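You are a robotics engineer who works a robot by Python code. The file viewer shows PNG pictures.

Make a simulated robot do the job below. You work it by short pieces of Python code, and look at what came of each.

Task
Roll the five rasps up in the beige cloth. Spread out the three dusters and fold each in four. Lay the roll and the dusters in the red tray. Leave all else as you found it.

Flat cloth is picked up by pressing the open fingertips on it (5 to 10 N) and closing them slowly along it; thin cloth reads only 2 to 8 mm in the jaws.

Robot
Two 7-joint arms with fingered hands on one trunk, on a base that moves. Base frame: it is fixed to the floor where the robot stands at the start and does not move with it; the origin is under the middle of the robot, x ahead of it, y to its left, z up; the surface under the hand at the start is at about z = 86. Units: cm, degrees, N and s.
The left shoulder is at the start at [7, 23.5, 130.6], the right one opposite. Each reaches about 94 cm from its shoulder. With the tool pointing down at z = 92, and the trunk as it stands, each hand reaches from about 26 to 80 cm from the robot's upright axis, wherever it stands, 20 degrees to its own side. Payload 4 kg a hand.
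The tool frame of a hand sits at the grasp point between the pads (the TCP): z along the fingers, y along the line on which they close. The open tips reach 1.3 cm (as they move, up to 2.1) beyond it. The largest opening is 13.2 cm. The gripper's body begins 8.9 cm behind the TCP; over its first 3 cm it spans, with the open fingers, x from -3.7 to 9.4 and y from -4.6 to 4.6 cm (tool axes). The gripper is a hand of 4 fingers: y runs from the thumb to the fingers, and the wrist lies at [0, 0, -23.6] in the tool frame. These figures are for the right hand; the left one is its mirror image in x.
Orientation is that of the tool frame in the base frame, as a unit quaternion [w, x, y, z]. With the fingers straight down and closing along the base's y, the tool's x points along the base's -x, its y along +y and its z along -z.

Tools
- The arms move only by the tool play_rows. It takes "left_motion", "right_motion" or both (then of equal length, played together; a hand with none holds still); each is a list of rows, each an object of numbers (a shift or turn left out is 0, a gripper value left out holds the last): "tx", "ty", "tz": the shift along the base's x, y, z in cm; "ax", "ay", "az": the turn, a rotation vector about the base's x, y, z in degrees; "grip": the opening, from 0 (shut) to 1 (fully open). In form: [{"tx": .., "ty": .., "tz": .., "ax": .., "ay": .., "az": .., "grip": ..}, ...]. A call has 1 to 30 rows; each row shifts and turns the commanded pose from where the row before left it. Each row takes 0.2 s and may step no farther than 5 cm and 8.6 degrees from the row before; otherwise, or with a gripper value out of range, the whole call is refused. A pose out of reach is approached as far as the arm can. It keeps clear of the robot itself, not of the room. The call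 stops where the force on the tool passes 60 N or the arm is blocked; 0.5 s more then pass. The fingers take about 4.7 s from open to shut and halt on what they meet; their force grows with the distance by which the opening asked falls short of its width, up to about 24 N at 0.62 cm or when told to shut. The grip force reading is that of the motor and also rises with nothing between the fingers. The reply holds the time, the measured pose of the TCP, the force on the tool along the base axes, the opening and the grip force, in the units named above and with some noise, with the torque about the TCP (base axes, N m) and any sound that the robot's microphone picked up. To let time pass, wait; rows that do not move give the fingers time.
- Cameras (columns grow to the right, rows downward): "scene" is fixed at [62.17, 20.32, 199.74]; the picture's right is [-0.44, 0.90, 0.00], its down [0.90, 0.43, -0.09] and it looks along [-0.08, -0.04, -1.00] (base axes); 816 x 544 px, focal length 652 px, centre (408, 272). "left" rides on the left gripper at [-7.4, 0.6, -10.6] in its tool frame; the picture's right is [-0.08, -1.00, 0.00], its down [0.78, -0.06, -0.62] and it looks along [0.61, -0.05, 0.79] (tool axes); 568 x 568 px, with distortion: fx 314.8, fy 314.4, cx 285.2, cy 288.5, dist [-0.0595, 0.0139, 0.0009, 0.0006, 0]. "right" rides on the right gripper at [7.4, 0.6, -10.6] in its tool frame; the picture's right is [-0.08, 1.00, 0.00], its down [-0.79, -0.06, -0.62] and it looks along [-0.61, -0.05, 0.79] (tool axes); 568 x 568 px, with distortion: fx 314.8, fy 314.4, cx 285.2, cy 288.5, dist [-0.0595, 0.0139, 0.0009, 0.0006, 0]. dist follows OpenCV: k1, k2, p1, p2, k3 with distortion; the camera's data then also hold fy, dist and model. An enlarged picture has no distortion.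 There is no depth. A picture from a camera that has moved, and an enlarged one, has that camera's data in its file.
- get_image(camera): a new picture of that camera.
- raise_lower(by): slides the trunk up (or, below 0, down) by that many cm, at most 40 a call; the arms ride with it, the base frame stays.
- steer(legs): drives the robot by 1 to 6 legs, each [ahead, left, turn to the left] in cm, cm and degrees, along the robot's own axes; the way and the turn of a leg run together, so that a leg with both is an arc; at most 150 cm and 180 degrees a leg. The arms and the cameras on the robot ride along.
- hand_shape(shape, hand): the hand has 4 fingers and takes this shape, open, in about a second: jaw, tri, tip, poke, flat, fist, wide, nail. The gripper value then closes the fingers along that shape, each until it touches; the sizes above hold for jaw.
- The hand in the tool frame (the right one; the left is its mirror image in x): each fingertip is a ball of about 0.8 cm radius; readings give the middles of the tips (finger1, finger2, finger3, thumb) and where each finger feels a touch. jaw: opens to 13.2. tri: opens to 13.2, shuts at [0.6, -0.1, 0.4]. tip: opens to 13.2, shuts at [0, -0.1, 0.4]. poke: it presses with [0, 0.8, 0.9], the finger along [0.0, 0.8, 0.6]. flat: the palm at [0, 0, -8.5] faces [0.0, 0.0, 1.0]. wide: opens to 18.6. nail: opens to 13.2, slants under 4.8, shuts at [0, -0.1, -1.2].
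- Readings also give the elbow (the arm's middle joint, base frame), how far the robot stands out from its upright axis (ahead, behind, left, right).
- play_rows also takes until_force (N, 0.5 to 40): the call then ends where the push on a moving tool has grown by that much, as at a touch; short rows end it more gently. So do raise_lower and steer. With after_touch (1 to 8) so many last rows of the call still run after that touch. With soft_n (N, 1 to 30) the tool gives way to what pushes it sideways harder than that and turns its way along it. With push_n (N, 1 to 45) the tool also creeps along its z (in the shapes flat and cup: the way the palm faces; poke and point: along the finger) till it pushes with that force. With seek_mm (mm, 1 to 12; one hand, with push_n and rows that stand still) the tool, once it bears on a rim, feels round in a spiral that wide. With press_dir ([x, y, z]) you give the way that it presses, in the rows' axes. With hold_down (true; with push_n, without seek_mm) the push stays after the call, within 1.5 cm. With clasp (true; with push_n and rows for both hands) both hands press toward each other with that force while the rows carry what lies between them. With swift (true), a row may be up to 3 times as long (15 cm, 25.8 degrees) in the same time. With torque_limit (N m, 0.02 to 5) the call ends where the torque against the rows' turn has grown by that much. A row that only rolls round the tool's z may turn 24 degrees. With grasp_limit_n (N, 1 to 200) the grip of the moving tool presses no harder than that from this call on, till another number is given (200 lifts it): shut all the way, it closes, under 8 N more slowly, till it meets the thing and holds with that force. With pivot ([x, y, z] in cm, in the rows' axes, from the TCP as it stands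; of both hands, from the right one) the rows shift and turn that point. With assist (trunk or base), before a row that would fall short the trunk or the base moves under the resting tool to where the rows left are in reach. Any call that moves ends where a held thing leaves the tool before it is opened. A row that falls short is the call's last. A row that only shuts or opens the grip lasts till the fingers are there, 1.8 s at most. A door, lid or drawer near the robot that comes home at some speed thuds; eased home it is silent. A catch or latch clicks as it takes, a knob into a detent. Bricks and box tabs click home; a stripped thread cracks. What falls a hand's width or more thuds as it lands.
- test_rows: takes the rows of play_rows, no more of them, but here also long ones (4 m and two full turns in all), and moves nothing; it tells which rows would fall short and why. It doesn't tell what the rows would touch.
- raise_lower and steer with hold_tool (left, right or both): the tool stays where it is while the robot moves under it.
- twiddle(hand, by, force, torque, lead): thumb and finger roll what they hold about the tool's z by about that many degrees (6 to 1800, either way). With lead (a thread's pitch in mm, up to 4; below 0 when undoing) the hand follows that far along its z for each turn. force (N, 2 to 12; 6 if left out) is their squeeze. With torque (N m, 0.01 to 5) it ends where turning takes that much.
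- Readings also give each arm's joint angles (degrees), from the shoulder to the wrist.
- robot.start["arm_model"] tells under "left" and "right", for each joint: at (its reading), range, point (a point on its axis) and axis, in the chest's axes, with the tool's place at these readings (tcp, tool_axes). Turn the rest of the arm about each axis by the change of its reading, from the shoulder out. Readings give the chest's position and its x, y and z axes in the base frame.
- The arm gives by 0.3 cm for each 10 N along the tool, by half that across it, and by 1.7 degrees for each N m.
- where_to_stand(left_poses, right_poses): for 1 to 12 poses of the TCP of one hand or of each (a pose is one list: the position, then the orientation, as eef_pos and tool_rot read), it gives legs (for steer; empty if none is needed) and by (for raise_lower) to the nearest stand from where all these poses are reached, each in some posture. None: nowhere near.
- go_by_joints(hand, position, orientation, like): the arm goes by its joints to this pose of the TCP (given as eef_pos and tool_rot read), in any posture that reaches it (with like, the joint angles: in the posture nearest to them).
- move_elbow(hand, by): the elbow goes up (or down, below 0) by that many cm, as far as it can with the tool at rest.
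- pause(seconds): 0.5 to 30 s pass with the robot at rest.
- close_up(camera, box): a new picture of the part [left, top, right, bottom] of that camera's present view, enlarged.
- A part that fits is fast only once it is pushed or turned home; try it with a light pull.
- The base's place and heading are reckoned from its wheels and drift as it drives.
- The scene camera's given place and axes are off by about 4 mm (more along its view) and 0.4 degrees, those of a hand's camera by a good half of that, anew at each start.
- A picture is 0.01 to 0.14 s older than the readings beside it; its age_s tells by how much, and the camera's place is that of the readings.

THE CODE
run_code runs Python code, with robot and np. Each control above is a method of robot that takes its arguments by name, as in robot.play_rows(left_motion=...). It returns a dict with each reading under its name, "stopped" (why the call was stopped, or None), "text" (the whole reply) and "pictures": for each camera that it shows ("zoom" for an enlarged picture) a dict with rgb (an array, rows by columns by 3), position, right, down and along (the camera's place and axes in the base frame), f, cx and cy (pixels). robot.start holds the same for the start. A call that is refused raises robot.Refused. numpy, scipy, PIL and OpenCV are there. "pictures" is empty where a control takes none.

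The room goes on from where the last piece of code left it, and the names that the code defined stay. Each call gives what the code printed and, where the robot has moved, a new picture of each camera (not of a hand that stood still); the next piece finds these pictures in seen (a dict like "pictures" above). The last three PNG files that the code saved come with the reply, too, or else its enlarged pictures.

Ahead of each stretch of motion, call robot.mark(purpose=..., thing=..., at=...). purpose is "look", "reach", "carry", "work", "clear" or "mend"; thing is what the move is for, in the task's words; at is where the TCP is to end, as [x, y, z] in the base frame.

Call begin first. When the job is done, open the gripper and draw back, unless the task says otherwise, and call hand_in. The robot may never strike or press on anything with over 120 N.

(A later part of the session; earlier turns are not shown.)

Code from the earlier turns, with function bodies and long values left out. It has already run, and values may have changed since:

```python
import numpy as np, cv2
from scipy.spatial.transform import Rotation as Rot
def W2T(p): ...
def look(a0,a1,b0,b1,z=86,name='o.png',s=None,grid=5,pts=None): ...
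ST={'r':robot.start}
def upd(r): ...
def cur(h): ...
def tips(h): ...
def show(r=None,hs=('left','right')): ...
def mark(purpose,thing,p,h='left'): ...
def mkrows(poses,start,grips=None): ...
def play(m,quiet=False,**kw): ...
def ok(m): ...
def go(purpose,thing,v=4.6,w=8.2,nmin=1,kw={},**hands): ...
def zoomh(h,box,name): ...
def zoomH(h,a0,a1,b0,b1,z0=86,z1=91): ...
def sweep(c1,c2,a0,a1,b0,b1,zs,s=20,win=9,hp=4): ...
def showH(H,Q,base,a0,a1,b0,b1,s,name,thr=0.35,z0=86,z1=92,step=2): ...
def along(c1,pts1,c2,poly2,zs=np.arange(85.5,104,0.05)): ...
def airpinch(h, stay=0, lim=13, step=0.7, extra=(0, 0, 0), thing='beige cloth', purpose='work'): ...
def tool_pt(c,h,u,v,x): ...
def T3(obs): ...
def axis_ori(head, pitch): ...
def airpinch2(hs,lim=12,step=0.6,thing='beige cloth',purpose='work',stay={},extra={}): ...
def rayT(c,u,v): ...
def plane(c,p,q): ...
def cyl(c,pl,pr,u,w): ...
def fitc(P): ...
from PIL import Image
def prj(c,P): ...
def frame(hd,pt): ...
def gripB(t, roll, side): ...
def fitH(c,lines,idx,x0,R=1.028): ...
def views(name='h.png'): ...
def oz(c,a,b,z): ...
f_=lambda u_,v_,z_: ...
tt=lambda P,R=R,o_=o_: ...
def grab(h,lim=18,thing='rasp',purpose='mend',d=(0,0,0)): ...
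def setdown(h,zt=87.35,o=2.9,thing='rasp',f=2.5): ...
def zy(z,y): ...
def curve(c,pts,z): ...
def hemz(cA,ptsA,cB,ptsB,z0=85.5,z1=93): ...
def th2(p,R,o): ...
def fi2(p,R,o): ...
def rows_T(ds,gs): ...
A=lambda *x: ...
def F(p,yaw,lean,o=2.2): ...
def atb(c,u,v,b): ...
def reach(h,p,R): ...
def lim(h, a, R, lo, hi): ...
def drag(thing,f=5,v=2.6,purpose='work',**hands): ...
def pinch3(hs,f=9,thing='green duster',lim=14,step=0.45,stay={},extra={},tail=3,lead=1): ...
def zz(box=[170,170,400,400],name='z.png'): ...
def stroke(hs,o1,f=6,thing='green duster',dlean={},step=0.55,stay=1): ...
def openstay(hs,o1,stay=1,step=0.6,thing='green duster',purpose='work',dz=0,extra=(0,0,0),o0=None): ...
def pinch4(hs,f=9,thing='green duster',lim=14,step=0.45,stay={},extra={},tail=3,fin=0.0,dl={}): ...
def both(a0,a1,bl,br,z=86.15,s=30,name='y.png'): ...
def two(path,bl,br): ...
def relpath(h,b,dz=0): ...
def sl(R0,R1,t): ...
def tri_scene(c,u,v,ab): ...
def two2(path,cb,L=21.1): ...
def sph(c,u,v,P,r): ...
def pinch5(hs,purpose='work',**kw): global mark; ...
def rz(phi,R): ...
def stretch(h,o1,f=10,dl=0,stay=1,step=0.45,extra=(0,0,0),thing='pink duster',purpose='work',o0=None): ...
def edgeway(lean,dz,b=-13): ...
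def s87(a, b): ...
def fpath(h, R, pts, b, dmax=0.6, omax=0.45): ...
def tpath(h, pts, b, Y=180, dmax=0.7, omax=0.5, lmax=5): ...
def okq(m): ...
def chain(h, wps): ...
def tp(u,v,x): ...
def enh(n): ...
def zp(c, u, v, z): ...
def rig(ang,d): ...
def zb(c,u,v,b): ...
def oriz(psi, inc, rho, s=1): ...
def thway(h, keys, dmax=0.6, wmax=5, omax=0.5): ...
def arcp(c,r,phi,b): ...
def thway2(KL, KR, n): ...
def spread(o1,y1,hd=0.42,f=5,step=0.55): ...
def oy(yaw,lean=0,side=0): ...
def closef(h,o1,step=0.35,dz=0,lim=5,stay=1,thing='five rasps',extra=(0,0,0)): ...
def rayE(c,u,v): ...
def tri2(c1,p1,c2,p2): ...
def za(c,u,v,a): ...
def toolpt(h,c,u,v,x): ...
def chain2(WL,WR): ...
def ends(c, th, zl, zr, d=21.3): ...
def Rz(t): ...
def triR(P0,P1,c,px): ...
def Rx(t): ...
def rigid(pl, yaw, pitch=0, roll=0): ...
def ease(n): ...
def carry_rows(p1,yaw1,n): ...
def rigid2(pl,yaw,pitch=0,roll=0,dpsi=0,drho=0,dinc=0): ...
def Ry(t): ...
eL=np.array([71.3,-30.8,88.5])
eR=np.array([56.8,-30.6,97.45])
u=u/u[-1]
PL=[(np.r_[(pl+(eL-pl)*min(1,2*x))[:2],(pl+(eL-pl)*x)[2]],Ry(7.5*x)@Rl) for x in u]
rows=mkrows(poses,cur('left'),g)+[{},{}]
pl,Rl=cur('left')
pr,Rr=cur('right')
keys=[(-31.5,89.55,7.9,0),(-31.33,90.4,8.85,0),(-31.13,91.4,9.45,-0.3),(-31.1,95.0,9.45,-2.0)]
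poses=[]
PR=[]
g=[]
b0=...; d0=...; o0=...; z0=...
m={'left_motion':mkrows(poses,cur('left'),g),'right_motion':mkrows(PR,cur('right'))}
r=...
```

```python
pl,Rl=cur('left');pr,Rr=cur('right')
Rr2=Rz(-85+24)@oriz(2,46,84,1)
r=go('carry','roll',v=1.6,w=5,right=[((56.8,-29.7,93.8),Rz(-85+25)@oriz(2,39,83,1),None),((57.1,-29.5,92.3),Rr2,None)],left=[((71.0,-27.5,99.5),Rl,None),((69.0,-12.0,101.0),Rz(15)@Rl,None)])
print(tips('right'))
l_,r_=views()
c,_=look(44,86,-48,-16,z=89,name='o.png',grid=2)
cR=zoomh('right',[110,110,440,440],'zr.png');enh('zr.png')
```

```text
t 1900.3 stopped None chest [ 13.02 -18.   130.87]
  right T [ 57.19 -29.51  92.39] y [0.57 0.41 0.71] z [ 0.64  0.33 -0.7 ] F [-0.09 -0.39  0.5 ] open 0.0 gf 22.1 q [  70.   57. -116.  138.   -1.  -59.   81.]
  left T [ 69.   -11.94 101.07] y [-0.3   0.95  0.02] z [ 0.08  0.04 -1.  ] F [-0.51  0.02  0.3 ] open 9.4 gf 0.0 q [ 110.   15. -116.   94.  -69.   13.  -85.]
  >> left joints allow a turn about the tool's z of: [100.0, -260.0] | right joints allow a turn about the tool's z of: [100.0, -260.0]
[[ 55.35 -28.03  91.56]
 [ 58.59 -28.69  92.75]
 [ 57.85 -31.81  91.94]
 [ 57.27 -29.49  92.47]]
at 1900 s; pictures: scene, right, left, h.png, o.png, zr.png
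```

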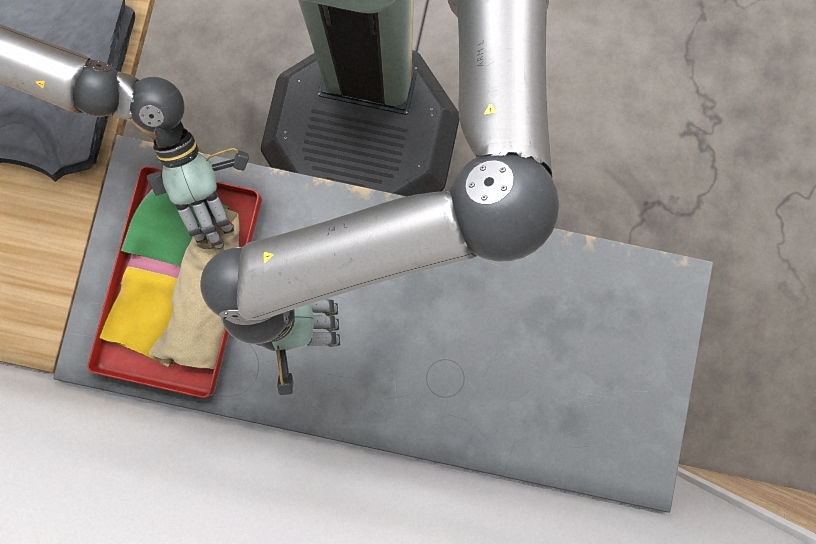

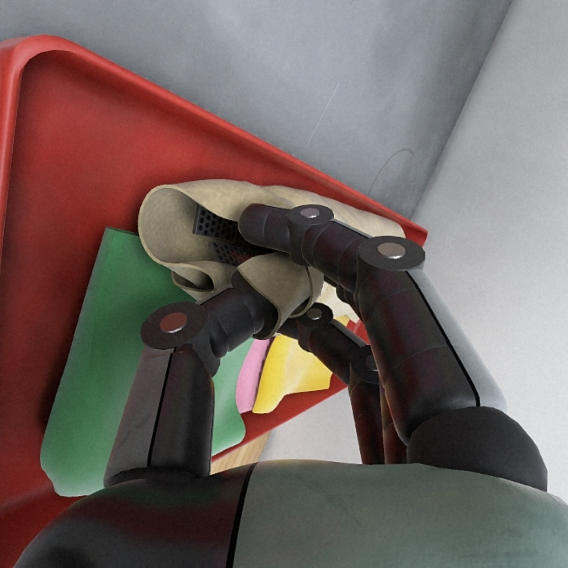

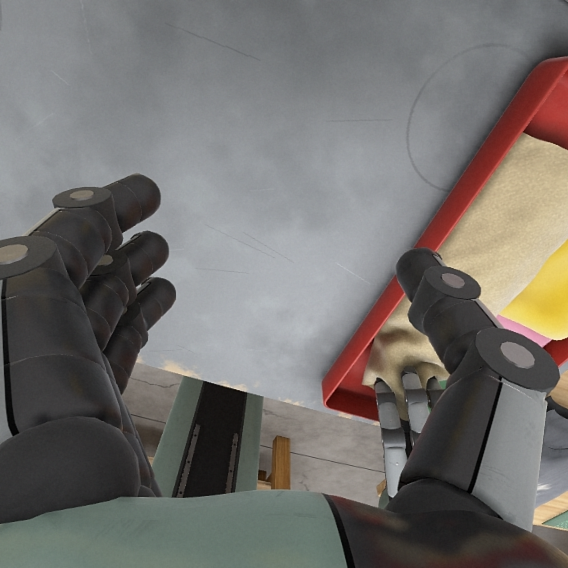

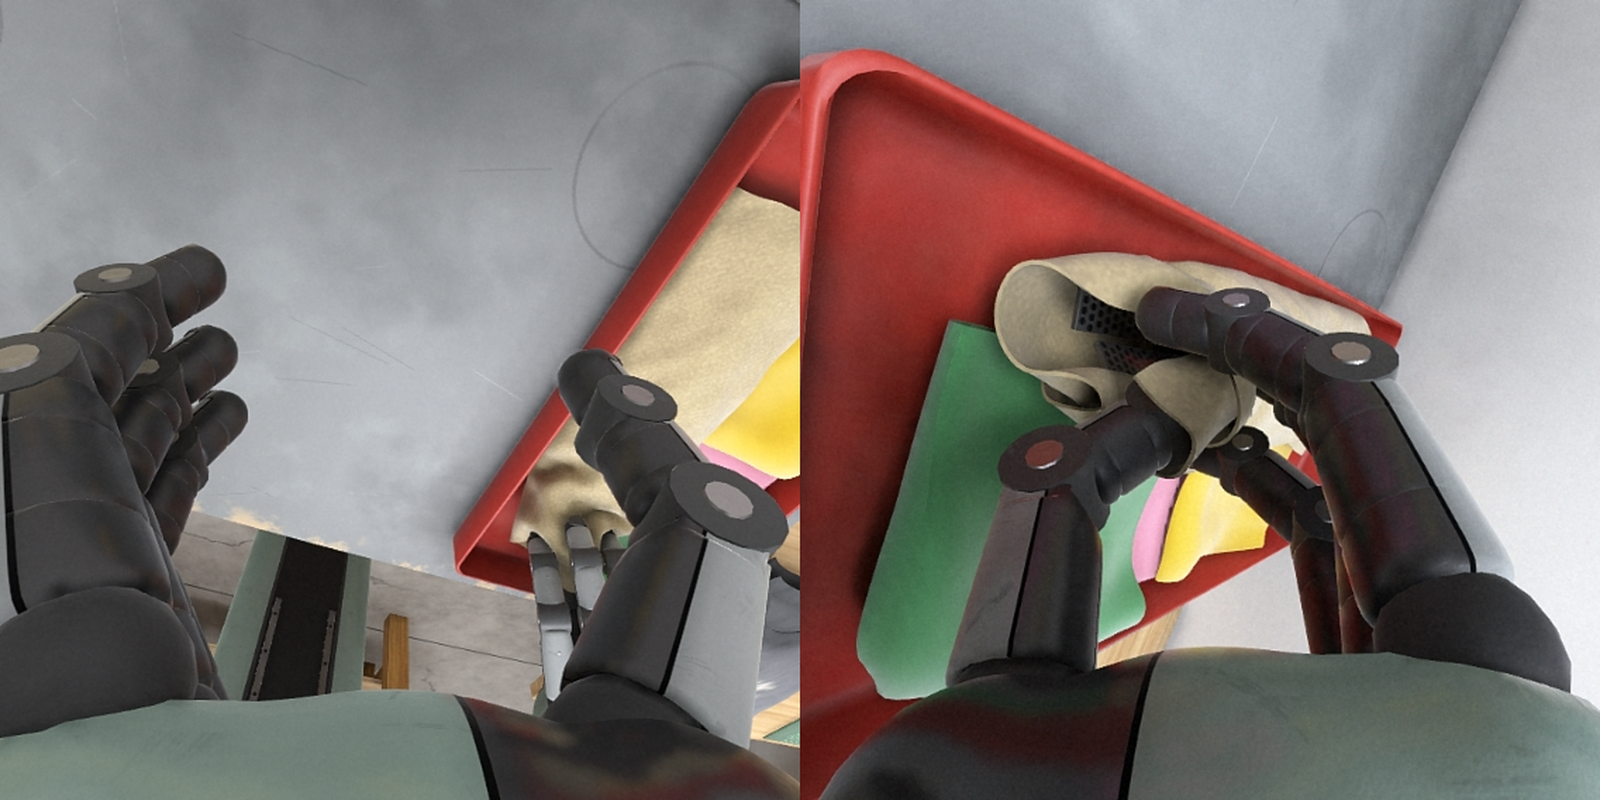

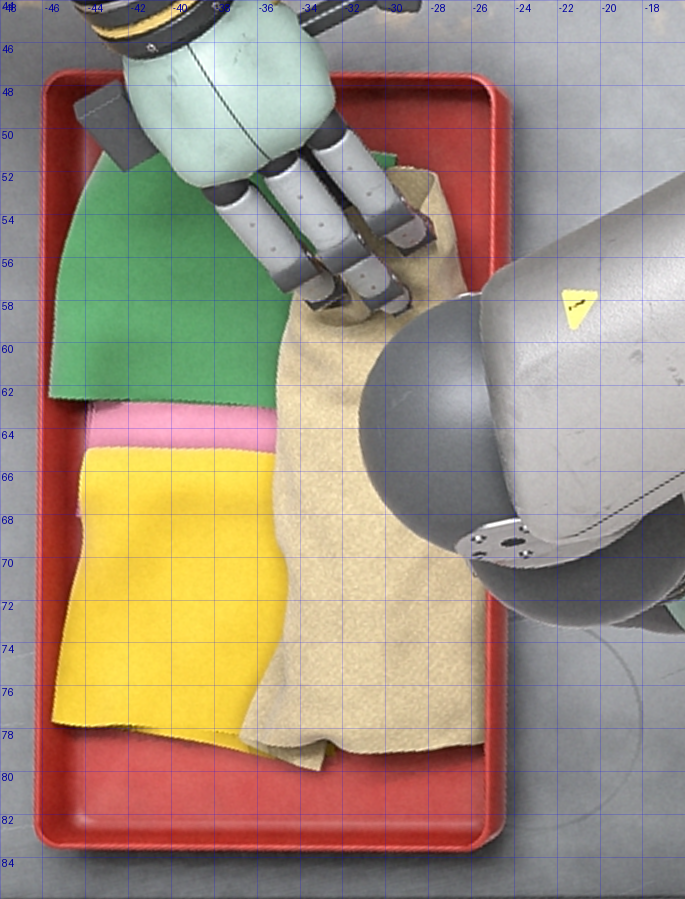

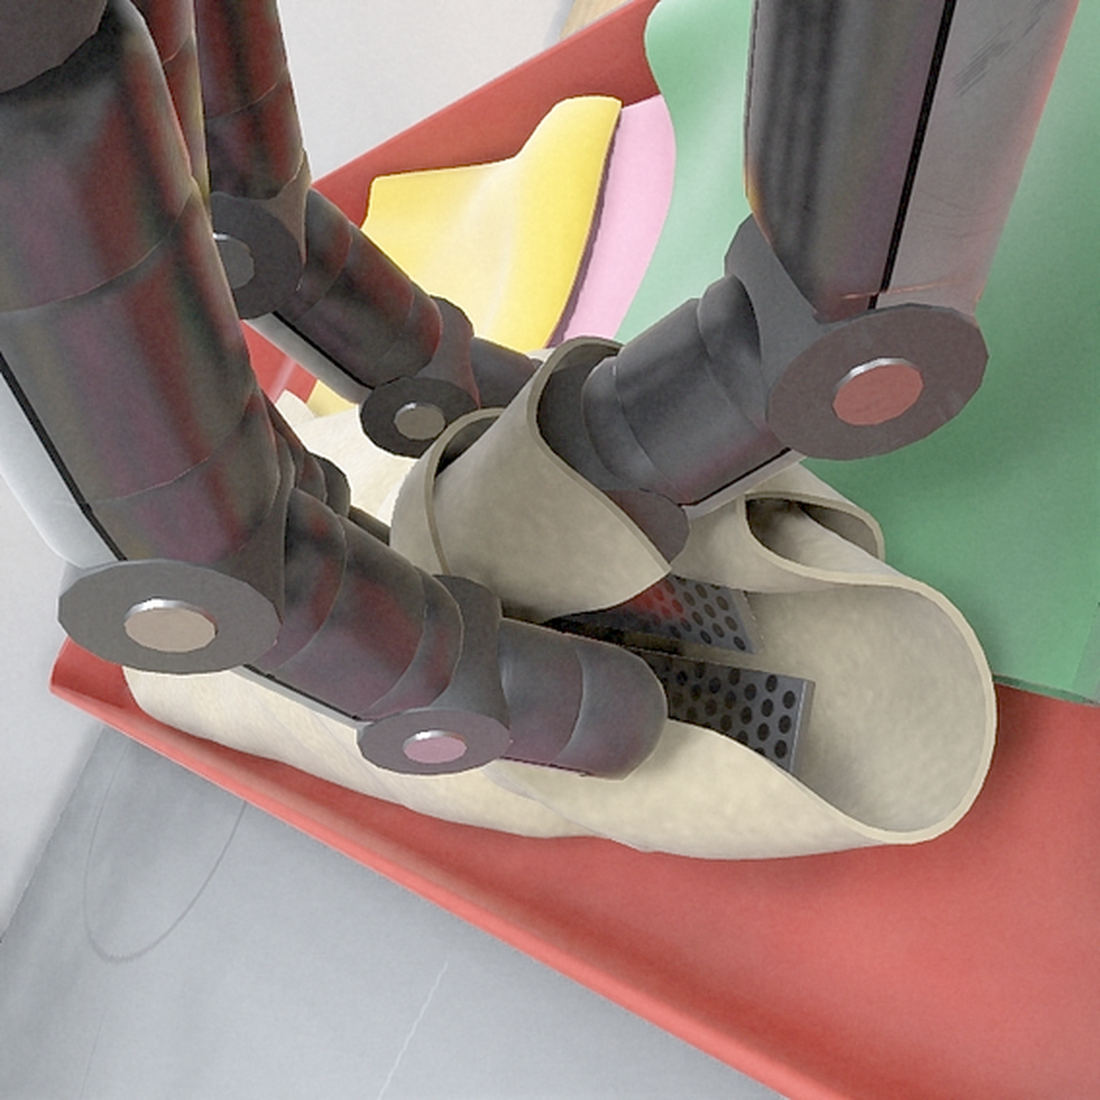

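```python
Rr3=Rz(-85+12)@oriz(2,50,87,1)
r=go('carry','roll',v=0.6,w=3.5,right=[((56.1,-29.4,91.3),Rr3,None)])
t=tips('right')[3];print(tips('right'))
pr,Rr=cur('right')
poses=[];g=[]
for o in (1.3,1.8,2.3,2.8): poses.append((pr+Rr[:,1]*o*0.42,Rr));g.append(o)
rows=mkrows(poses,cur('right'),g)+[{},{}]
mark('clear','roll',poses[-1][0],'right');r=upd(robot.play_rows(right_motion=rows));show(r,['right']);print(tips('right'))
cR=zoomh('right',[110,110,440,440],'zr.png');enh('zr.png')
c,_=look(44,86,-48,-16,z=89,name='o.png',grid=2)
```

```text
t 1902.3 stopped None chest [ 12.97 -17.97 131.03]
  right T [ 56.03 -29.44  91.23] y [0.61 0.22 0.76] z [ 0.74  0.2  -0.65] F [ 0.1  -0.44  0.5 ] open 0.0 gf 21.5 q [  46.   41. -118.  135.   84.  -66.   11.]
  >> right joints allow a turn about the tool's z of: [170.0, -190.0]
[[ 54.66 -27.52  90.41]
 [ 57.56 -29.01  91.71]
 [ 56.14 -31.81  90.67]
 [ 56.11 -29.45  91.32]]
t 1904.4 stopped None chest [ 13.01 -17.98 130.93]
  right T [ 56.71 -29.27  92.12] y [0.61 0.22 0.76] z [ 0.74  0.2  -0.64] F [ 0.24 -0.26  0.4 ] open 2.75 gf 0.0 q [  41.   42. -109.  136.   81.  -67.    8.]
  >> left_mean force: [-0.31, 0.09, 0.29] | right_mean force: [0.44, -0.7, 0.44] | right joints allow a turn about the tool's z of: [170.0, -190.0]
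[[ 57.78 -26.51  93.44]
 [ 58.42 -28.72  93.47]
 [ 59.11 -30.93  93.57]
 [ 55.57 -29.68  89.99]]
at 1904 s; pictures: scene, right, zr.png, o.png
```

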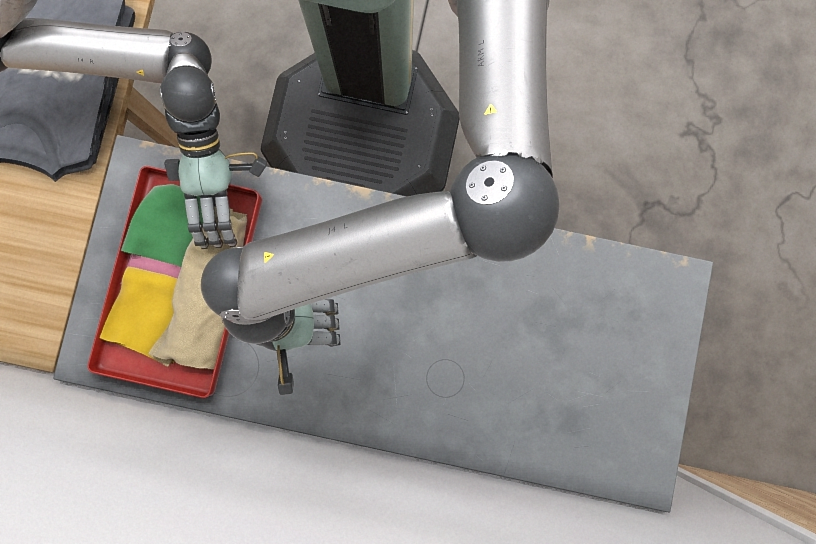

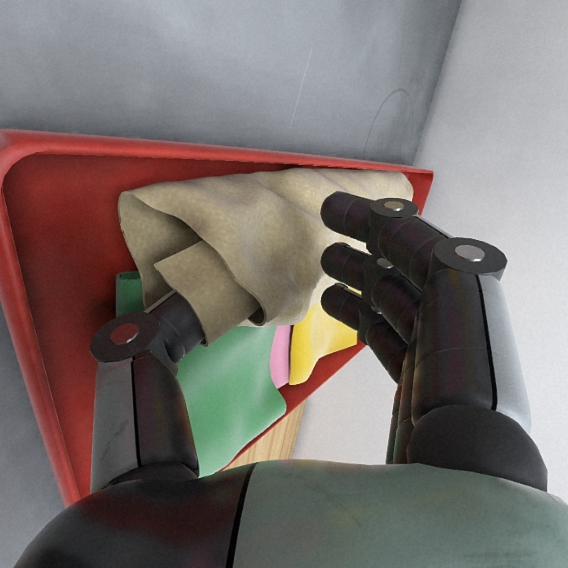

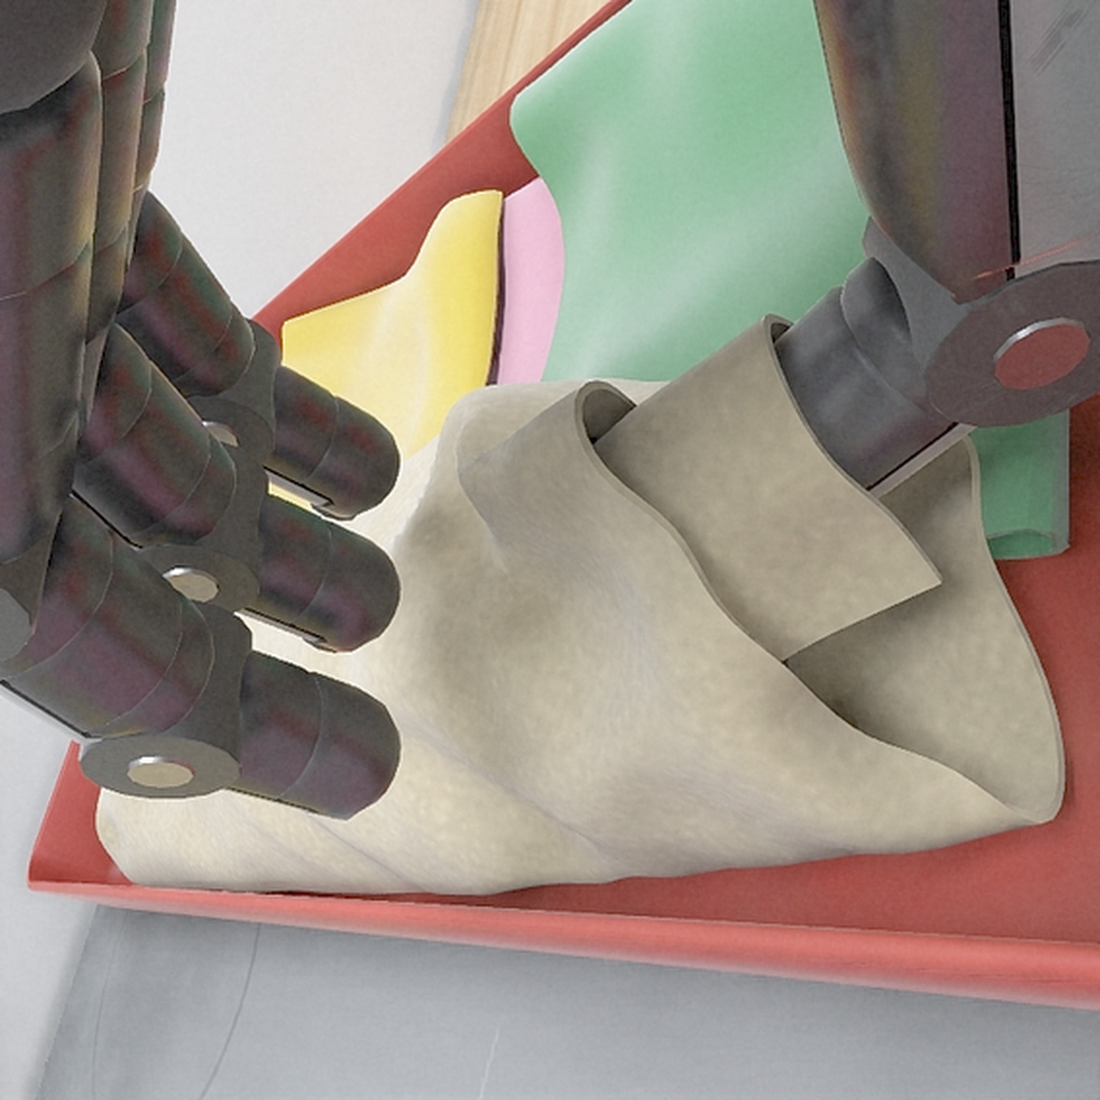

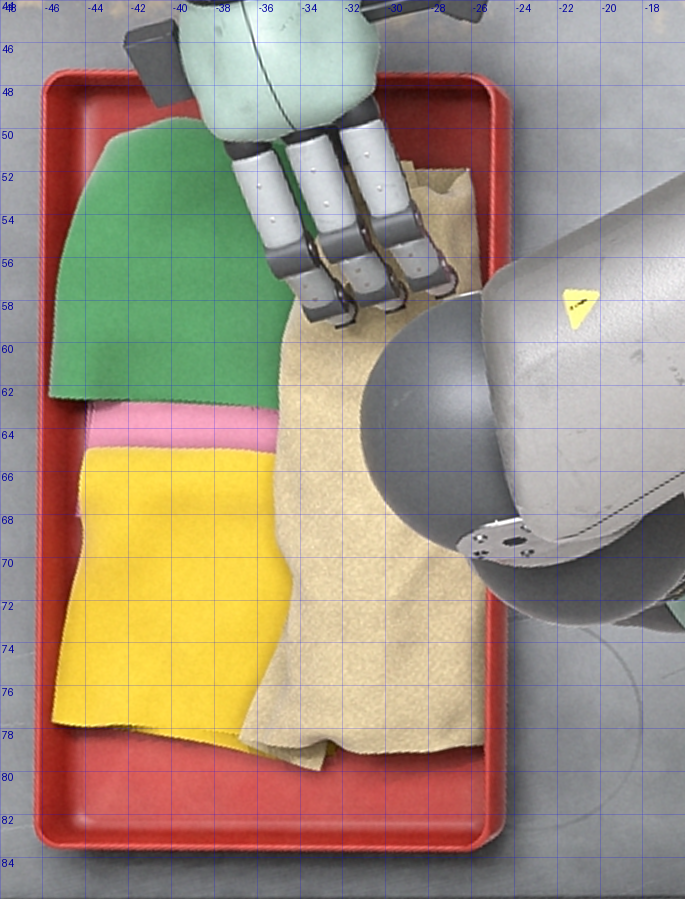

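```python
pl,Rl=cur('left');pr,Rr=cur('right')
d=np.array([-0.95,-0.25,0.2]);d/=np.linalg.norm(d)
u=ease(10)
PR=[(pr+d*6.0*x,Rr) for x in u];PL=[(pl+np.array([-5,17,2])*x,Rz(25*x)@Rl) for x in u]
m={'right_motion':mkrows(PR,cur('right')),'left_motion':mkrows(PL,cur('left'))}
if ok(m):
    mark('clear','roll',PR[-1][0],'right');r=play(m)
print(tips('right'))
cR=zoomh('right',[130,110,460,440],'zr.png');enh('zr.png')
c,_=look(44,86,-48,-16,z=89,name='o.png',grid=2)
```

```text
TEST 10 right hand would fall short: row 8, 9 (row 8: the arm would meet the robot's body; short by 0.5 cm and 0.0 degrees; the last pose is in reach with the trunk moved by 5.0 cm; with assist the robot looks for a place from which the rows are in reach)
left fingertips at the last pose, as now bent (base frame): [[56.7, 26.2, 102.7], [55.4, 24.3, 102.5], [54.1, 22.4, 102.4], [64.7, 18.0, 102.5]]
right fingertips at the last pose, as now bent (base frame): [[56.4, -13.2, 94.9], [57.5, -15.1, 95.0], [58.7, -17.1, 95.1], [55.0, -16.8, 91.6]]
[[ 57.78 -26.51  93.44]
 [ 58.42 -28.72  93.47]
 [ 59.11 -30.93  93.57]
 [ 55.57 -29.68  89.99]]
at 1904 s; pictures: scene, zr.png, o.png
```

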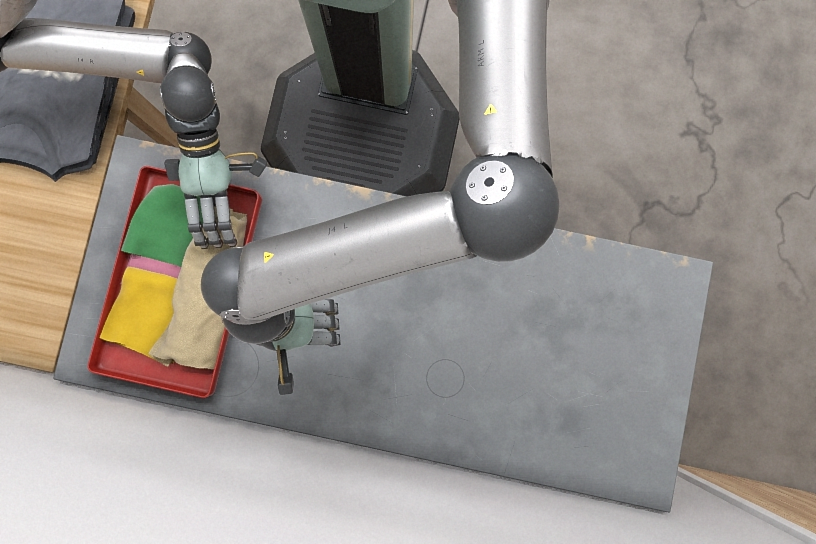

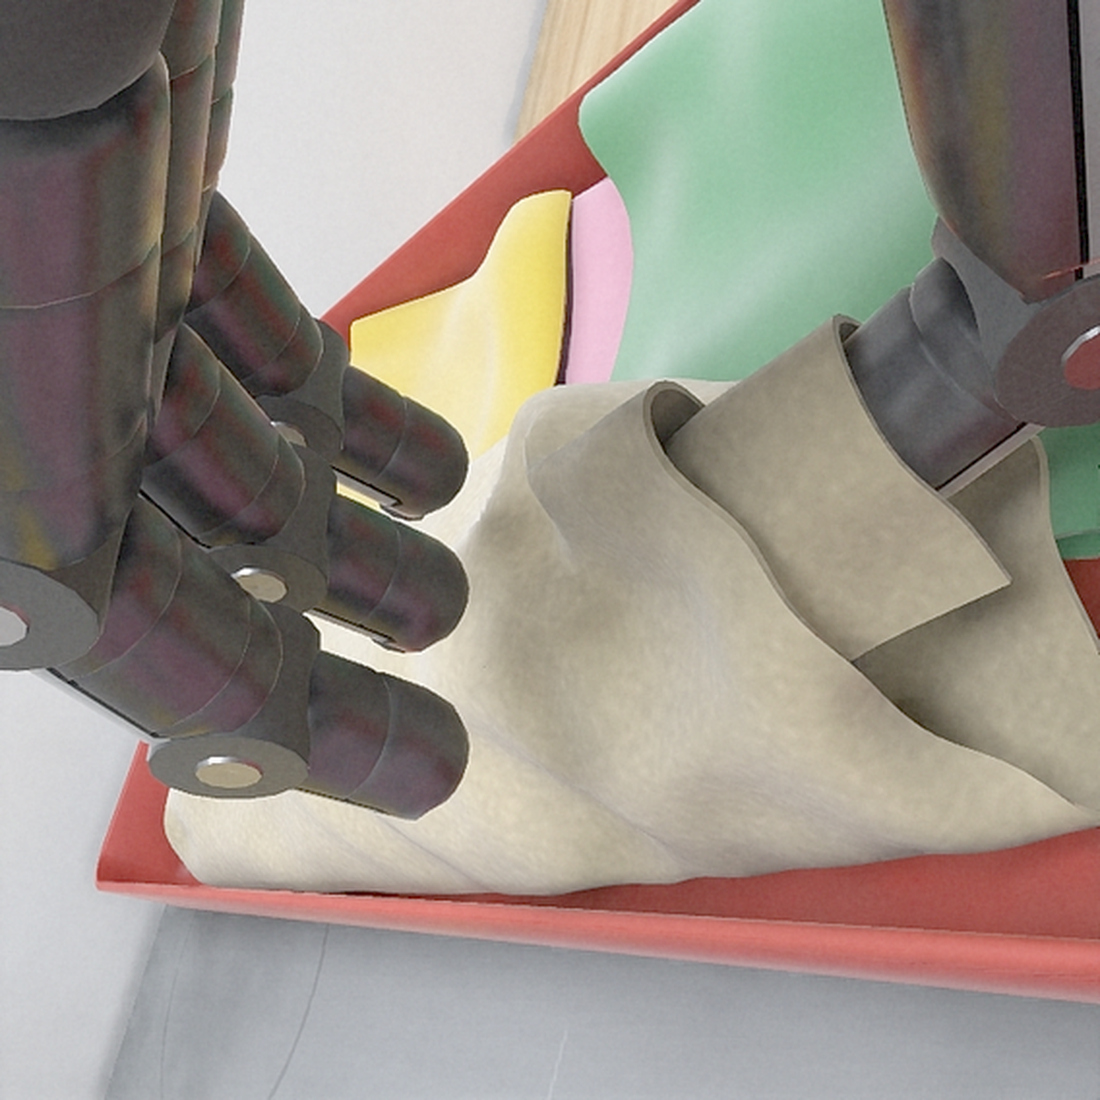

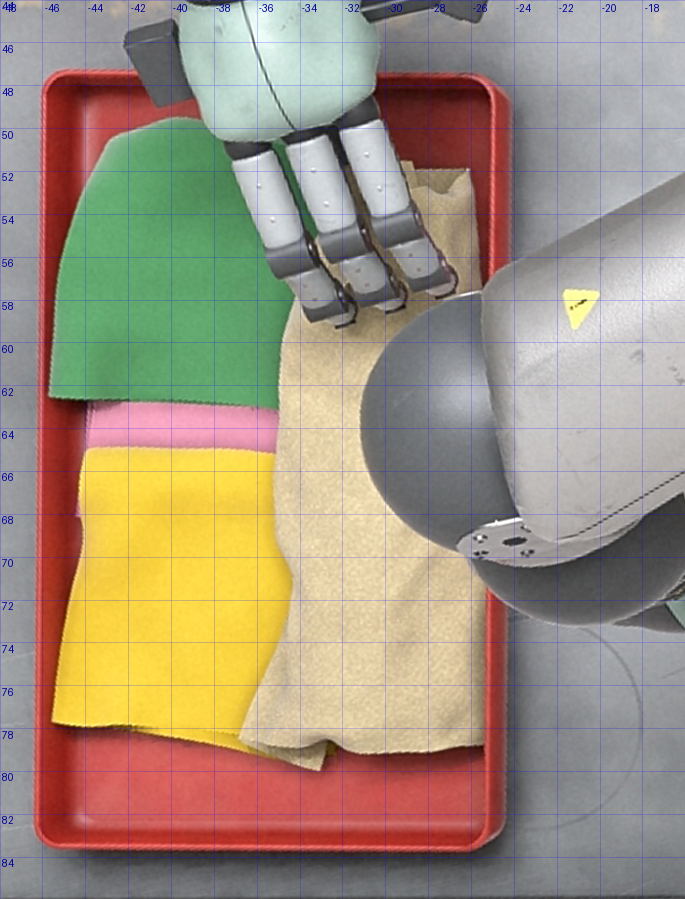

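```python
t0=tips('right')[3];o=2.8
u=ease(10)
for dz,dy in ((14,0),(20,0),(20,8),(28,8)):
    d=np.array([-5.2,-1.9,1.2])
    PR=[]
    for x in u:
        R=Rz(dz*x)@Ry(dy*x)@Rr;PR.append((th2(t0+d*x,R,o)+(pr-th2(t0,Rr,o)),R))
    m={'right_motion':mkrows(PR,cur('right')),'left_motion':mkrows(PL,cur('left'))}
    good=ok(m);print(dz,dy,good)
    if good:break
if good:
    mark('clear','roll',PR[-1][0],'right');r=play(m)
    print(tips('right'))
    cR=zoomh('right',[130,110,460,440],'zr.png');enh('zr.png')
    c,_=look(44,86,-48,-16,z=89,name='o.png',grid=2)
```

```text
TEST 10 right hand would fall short: row 8 (row 8: joint 4 at its end (1 is at the shoulder); short by 0.5 cm and 1.0 degrees; the last pose is in reach with the trunk moved by 5.0 cm; with assist the robot looks for a place from which the rows are in reach)
left fingertips at the last pose, as now bent (base frame): [[56.7, 26.2, 102.7], [55.4, 24.3, 102.5], [54.1, 22.4, 102.4], [64.7, 18.0, 102.5]]
right fingertips at the last pose, as now bent (base frame): [[56.0, -13.2, 94.9], [57.6, -14.9, 95.0], [59.2, -16.5, 95.1], [55.5, -17.1, 91.6]]
14 0 False
TEST 10 right hand would fall short: row 9 (row 9: joint 3, 4 at its end (1 is at the shoulder); short by 0.5 cm and 1.0 degrees; the last pose is in reach with the trunk moved by 5.0 cm; with assist the robot looks for a place from which the rows are in reach)
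left fingertips at the last pose, as now bent (base frame): [[56.7, 26.2, 102.7], [55.4, 24.3, 102.5], [54.1, 22.4, 102.4], [64.7, 18.0, 102.5]]
right fingertips at the last pose, as now bent (base frame): [[55.6, -13.2, 94.9], [57.3, -14.6, 95.0], [59.1, -16.1, 95.1], [55.5, -17.1, 91.6]]
20 0 False
20 8 True
t 1909.5 stopped None chest [ 12.89 -17.87 130.85]
  right T [ 51.56 -30.64  93.16] y [0.59 0.44 0.67] z [ 0.54  0.41 -0.74] F [ 0.34 -0.7   0.3 ] open 2.75 gf 0.1 q [-14.  19.   0. 144. -84. -54.  71.]
  left T [ 63.96   5.05 102.97] y [-0.67  0.74  0.02] z [ 0.05  0.07 -1.  ] F [-0.39  0.09  0.4 ] open 9.4 gf 0.0 q [ 119.   40. -123.  112.  -72.   11.  -70.]
  >> left joints allow a turn about the tool's z of: [100.0, -240.0] | right joints allow a turn about the tool's z of: [100.0, -240.0]
[[ 51.77 -27.62  94.33]
 [ 53.13 -29.48  94.27]
 [ 54.55 -31.31  94.26]
 [ 50.35 -31.5   91.21]]
at 1910 s; pictures: scene, right, left, zr.png, o.png
```

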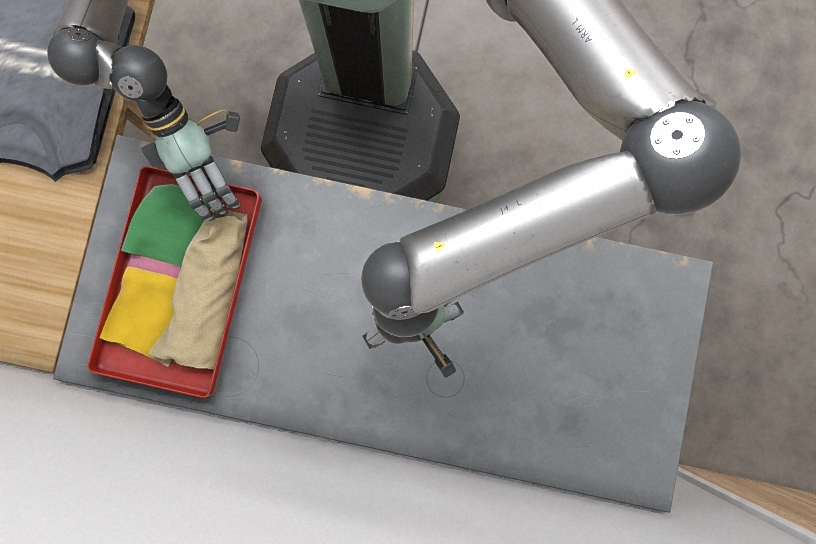

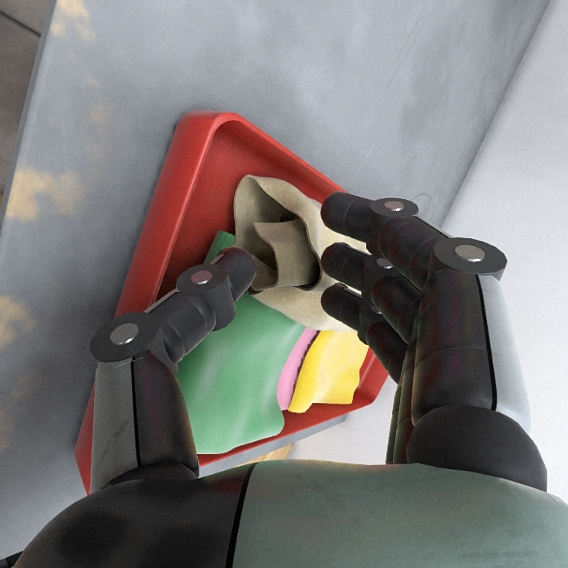

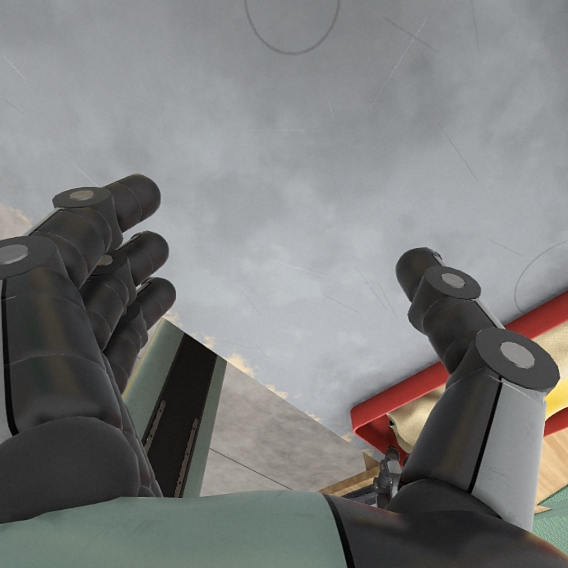

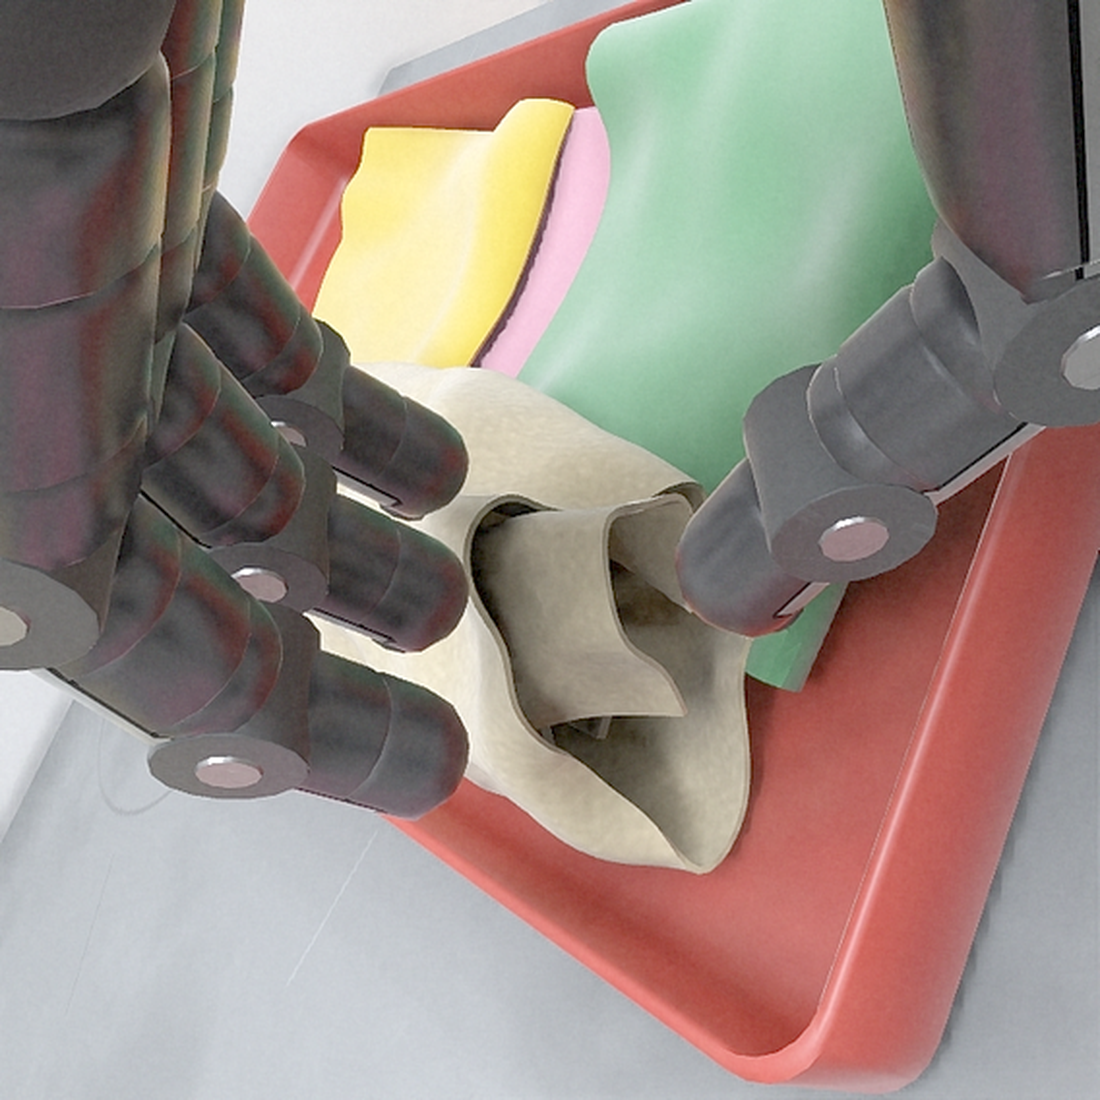

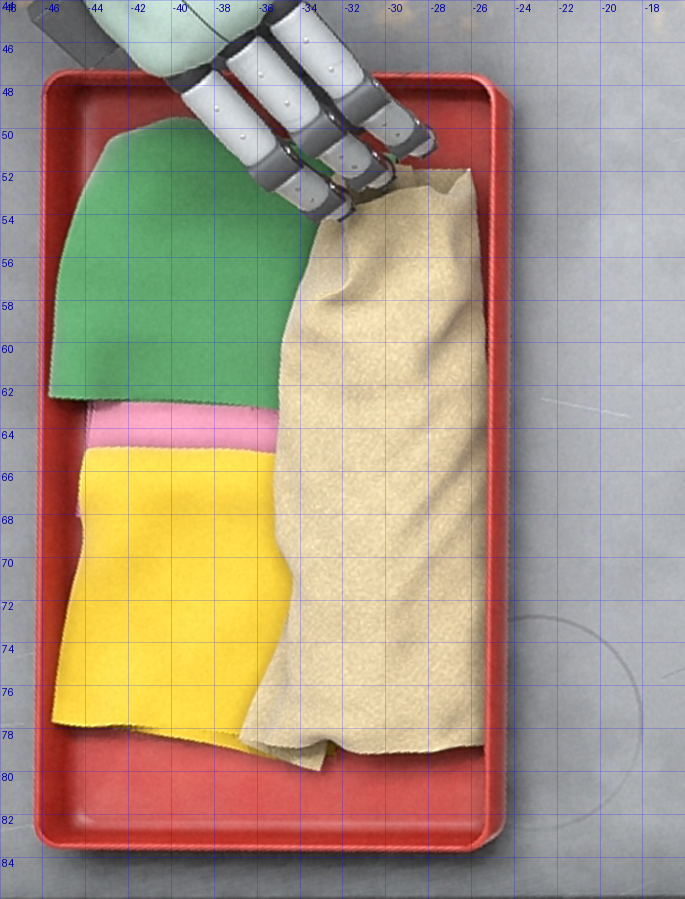

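```python
r=ST['r'];print('elbows',W2T(r['left_elbow']),W2T(r['right_elbow']),r['stands out'])
pr,Rr=cur('right')
for tgt,R in (((50,-27,106),Rz(-40)@oriz(2,30,87,1)),((48,-20,108),Rz(-40)@oriz(2,25,87,1)),((44,-33,108),Rz(-45)@oriz(2,25,87,1)),((52,-14,106),Rz(-40)@oriz(2,35,87,1))):
    print(tgt,chain('right',[((51,-30.5,98),Rr),(tgt,R)])[:200].replace('\n',' '))
s0=robot.start['pictures']['scene']['rgb'];s1=robot.get_image(camera='scene')['pictures']['scene']['rgb']
Image.fromarray(np.hstack([s0,s1])).save('cmp.png')
```

```text
elbows [ 45.09  26.05 143.  ] [ 15.1  -52.81  98.18] [58.0, 29.0, 52.0, 42.0]
(50, -27, 106) right hand would fall short: row 1, 2 (row 1: joint 4, 5 at its end (1 is at the shoulder); short by 4.9 cm and 0.0 degrees; the last pose is in reach with the trunk moved by 15.0 cm; with assist the 
(48, -20, 108) right hand would fall short: row 1, 2 (row 1: joint 4, 5 at its end (1 is at the shoulder); short by 4.9 cm and 0.0 degrees; the last pose is in reach with the trunk moved by -10.0 cm; with assist the
(44, -33, 108) right hand would fall short: row 1, 2 (row 1: joint 4, 5 at its end (1 is at the shoulder); short by 4.9 cm and 0.0 degrees; the last pose is in reach with the trunk moved by -25.0 cm; with assist the
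(52, -14, 106) right hand would fall short: row 1, 2 (row 1: joint 4, 5 at its end (1 is at the shoulder); short by 4.9 cm and 0.0 degrees; another posture of the arm reaches the last pose; with assist the robot loo
at 1910 s; pictures: scene, cmp.png
```

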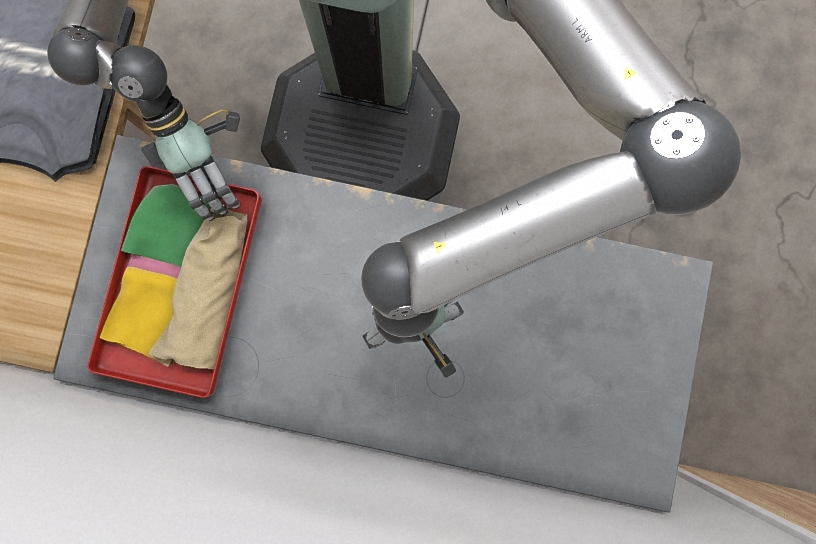

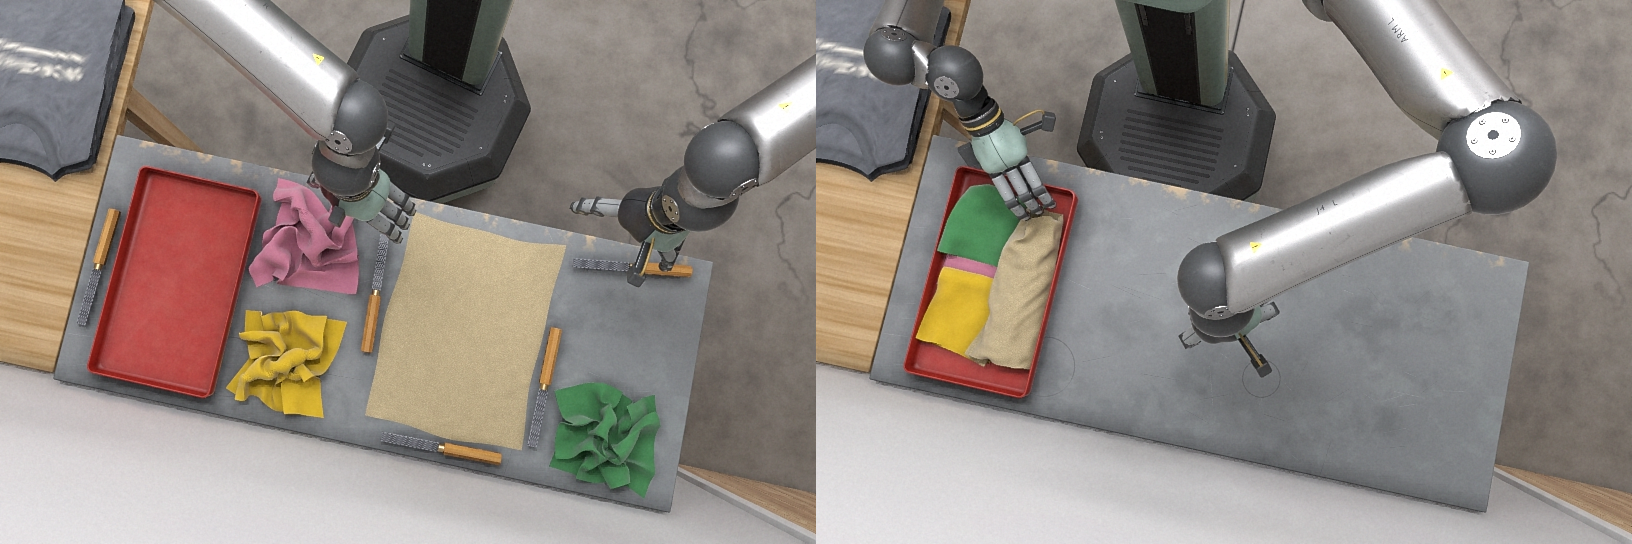

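```python
mark('clear','roll',cur('right')[0]+np.array([0,0,13]),'right')
r=upd(robot.raise_lower(by=13));show(r)
c,_=look(44,86,-49,-21,z=88.5,name='o.png',grid=0,s=26)
cR=zoomh('right',[150,110,480,440],'zr.png');enh('zr.png')
```

```text
t 1911.7 stopped None chest [ 12.95 -17.88 143.92]
  left T [ 64.01   5.13 115.93] y [-0.67  0.74  0.02] z [ 0.05  0.07 -1.  ] F [-0.44 -0.1   0.2 ] open 9.4 gf 0.1 q [ 119.   40. -124.  112.  -71.   11.  -70.]
  right T [ 51.63 -30.6  106.05] y [0.59 0.44 0.67] z [ 0.54  0.41 -0.74] F [-0.14 -1.    0.3 ] open 2.75 gf 0.1 q [-14.  19.   1. 144. -83. -54.  70.]
at 1912 s; pictures: scene, right, left, o.png, zr.png
```

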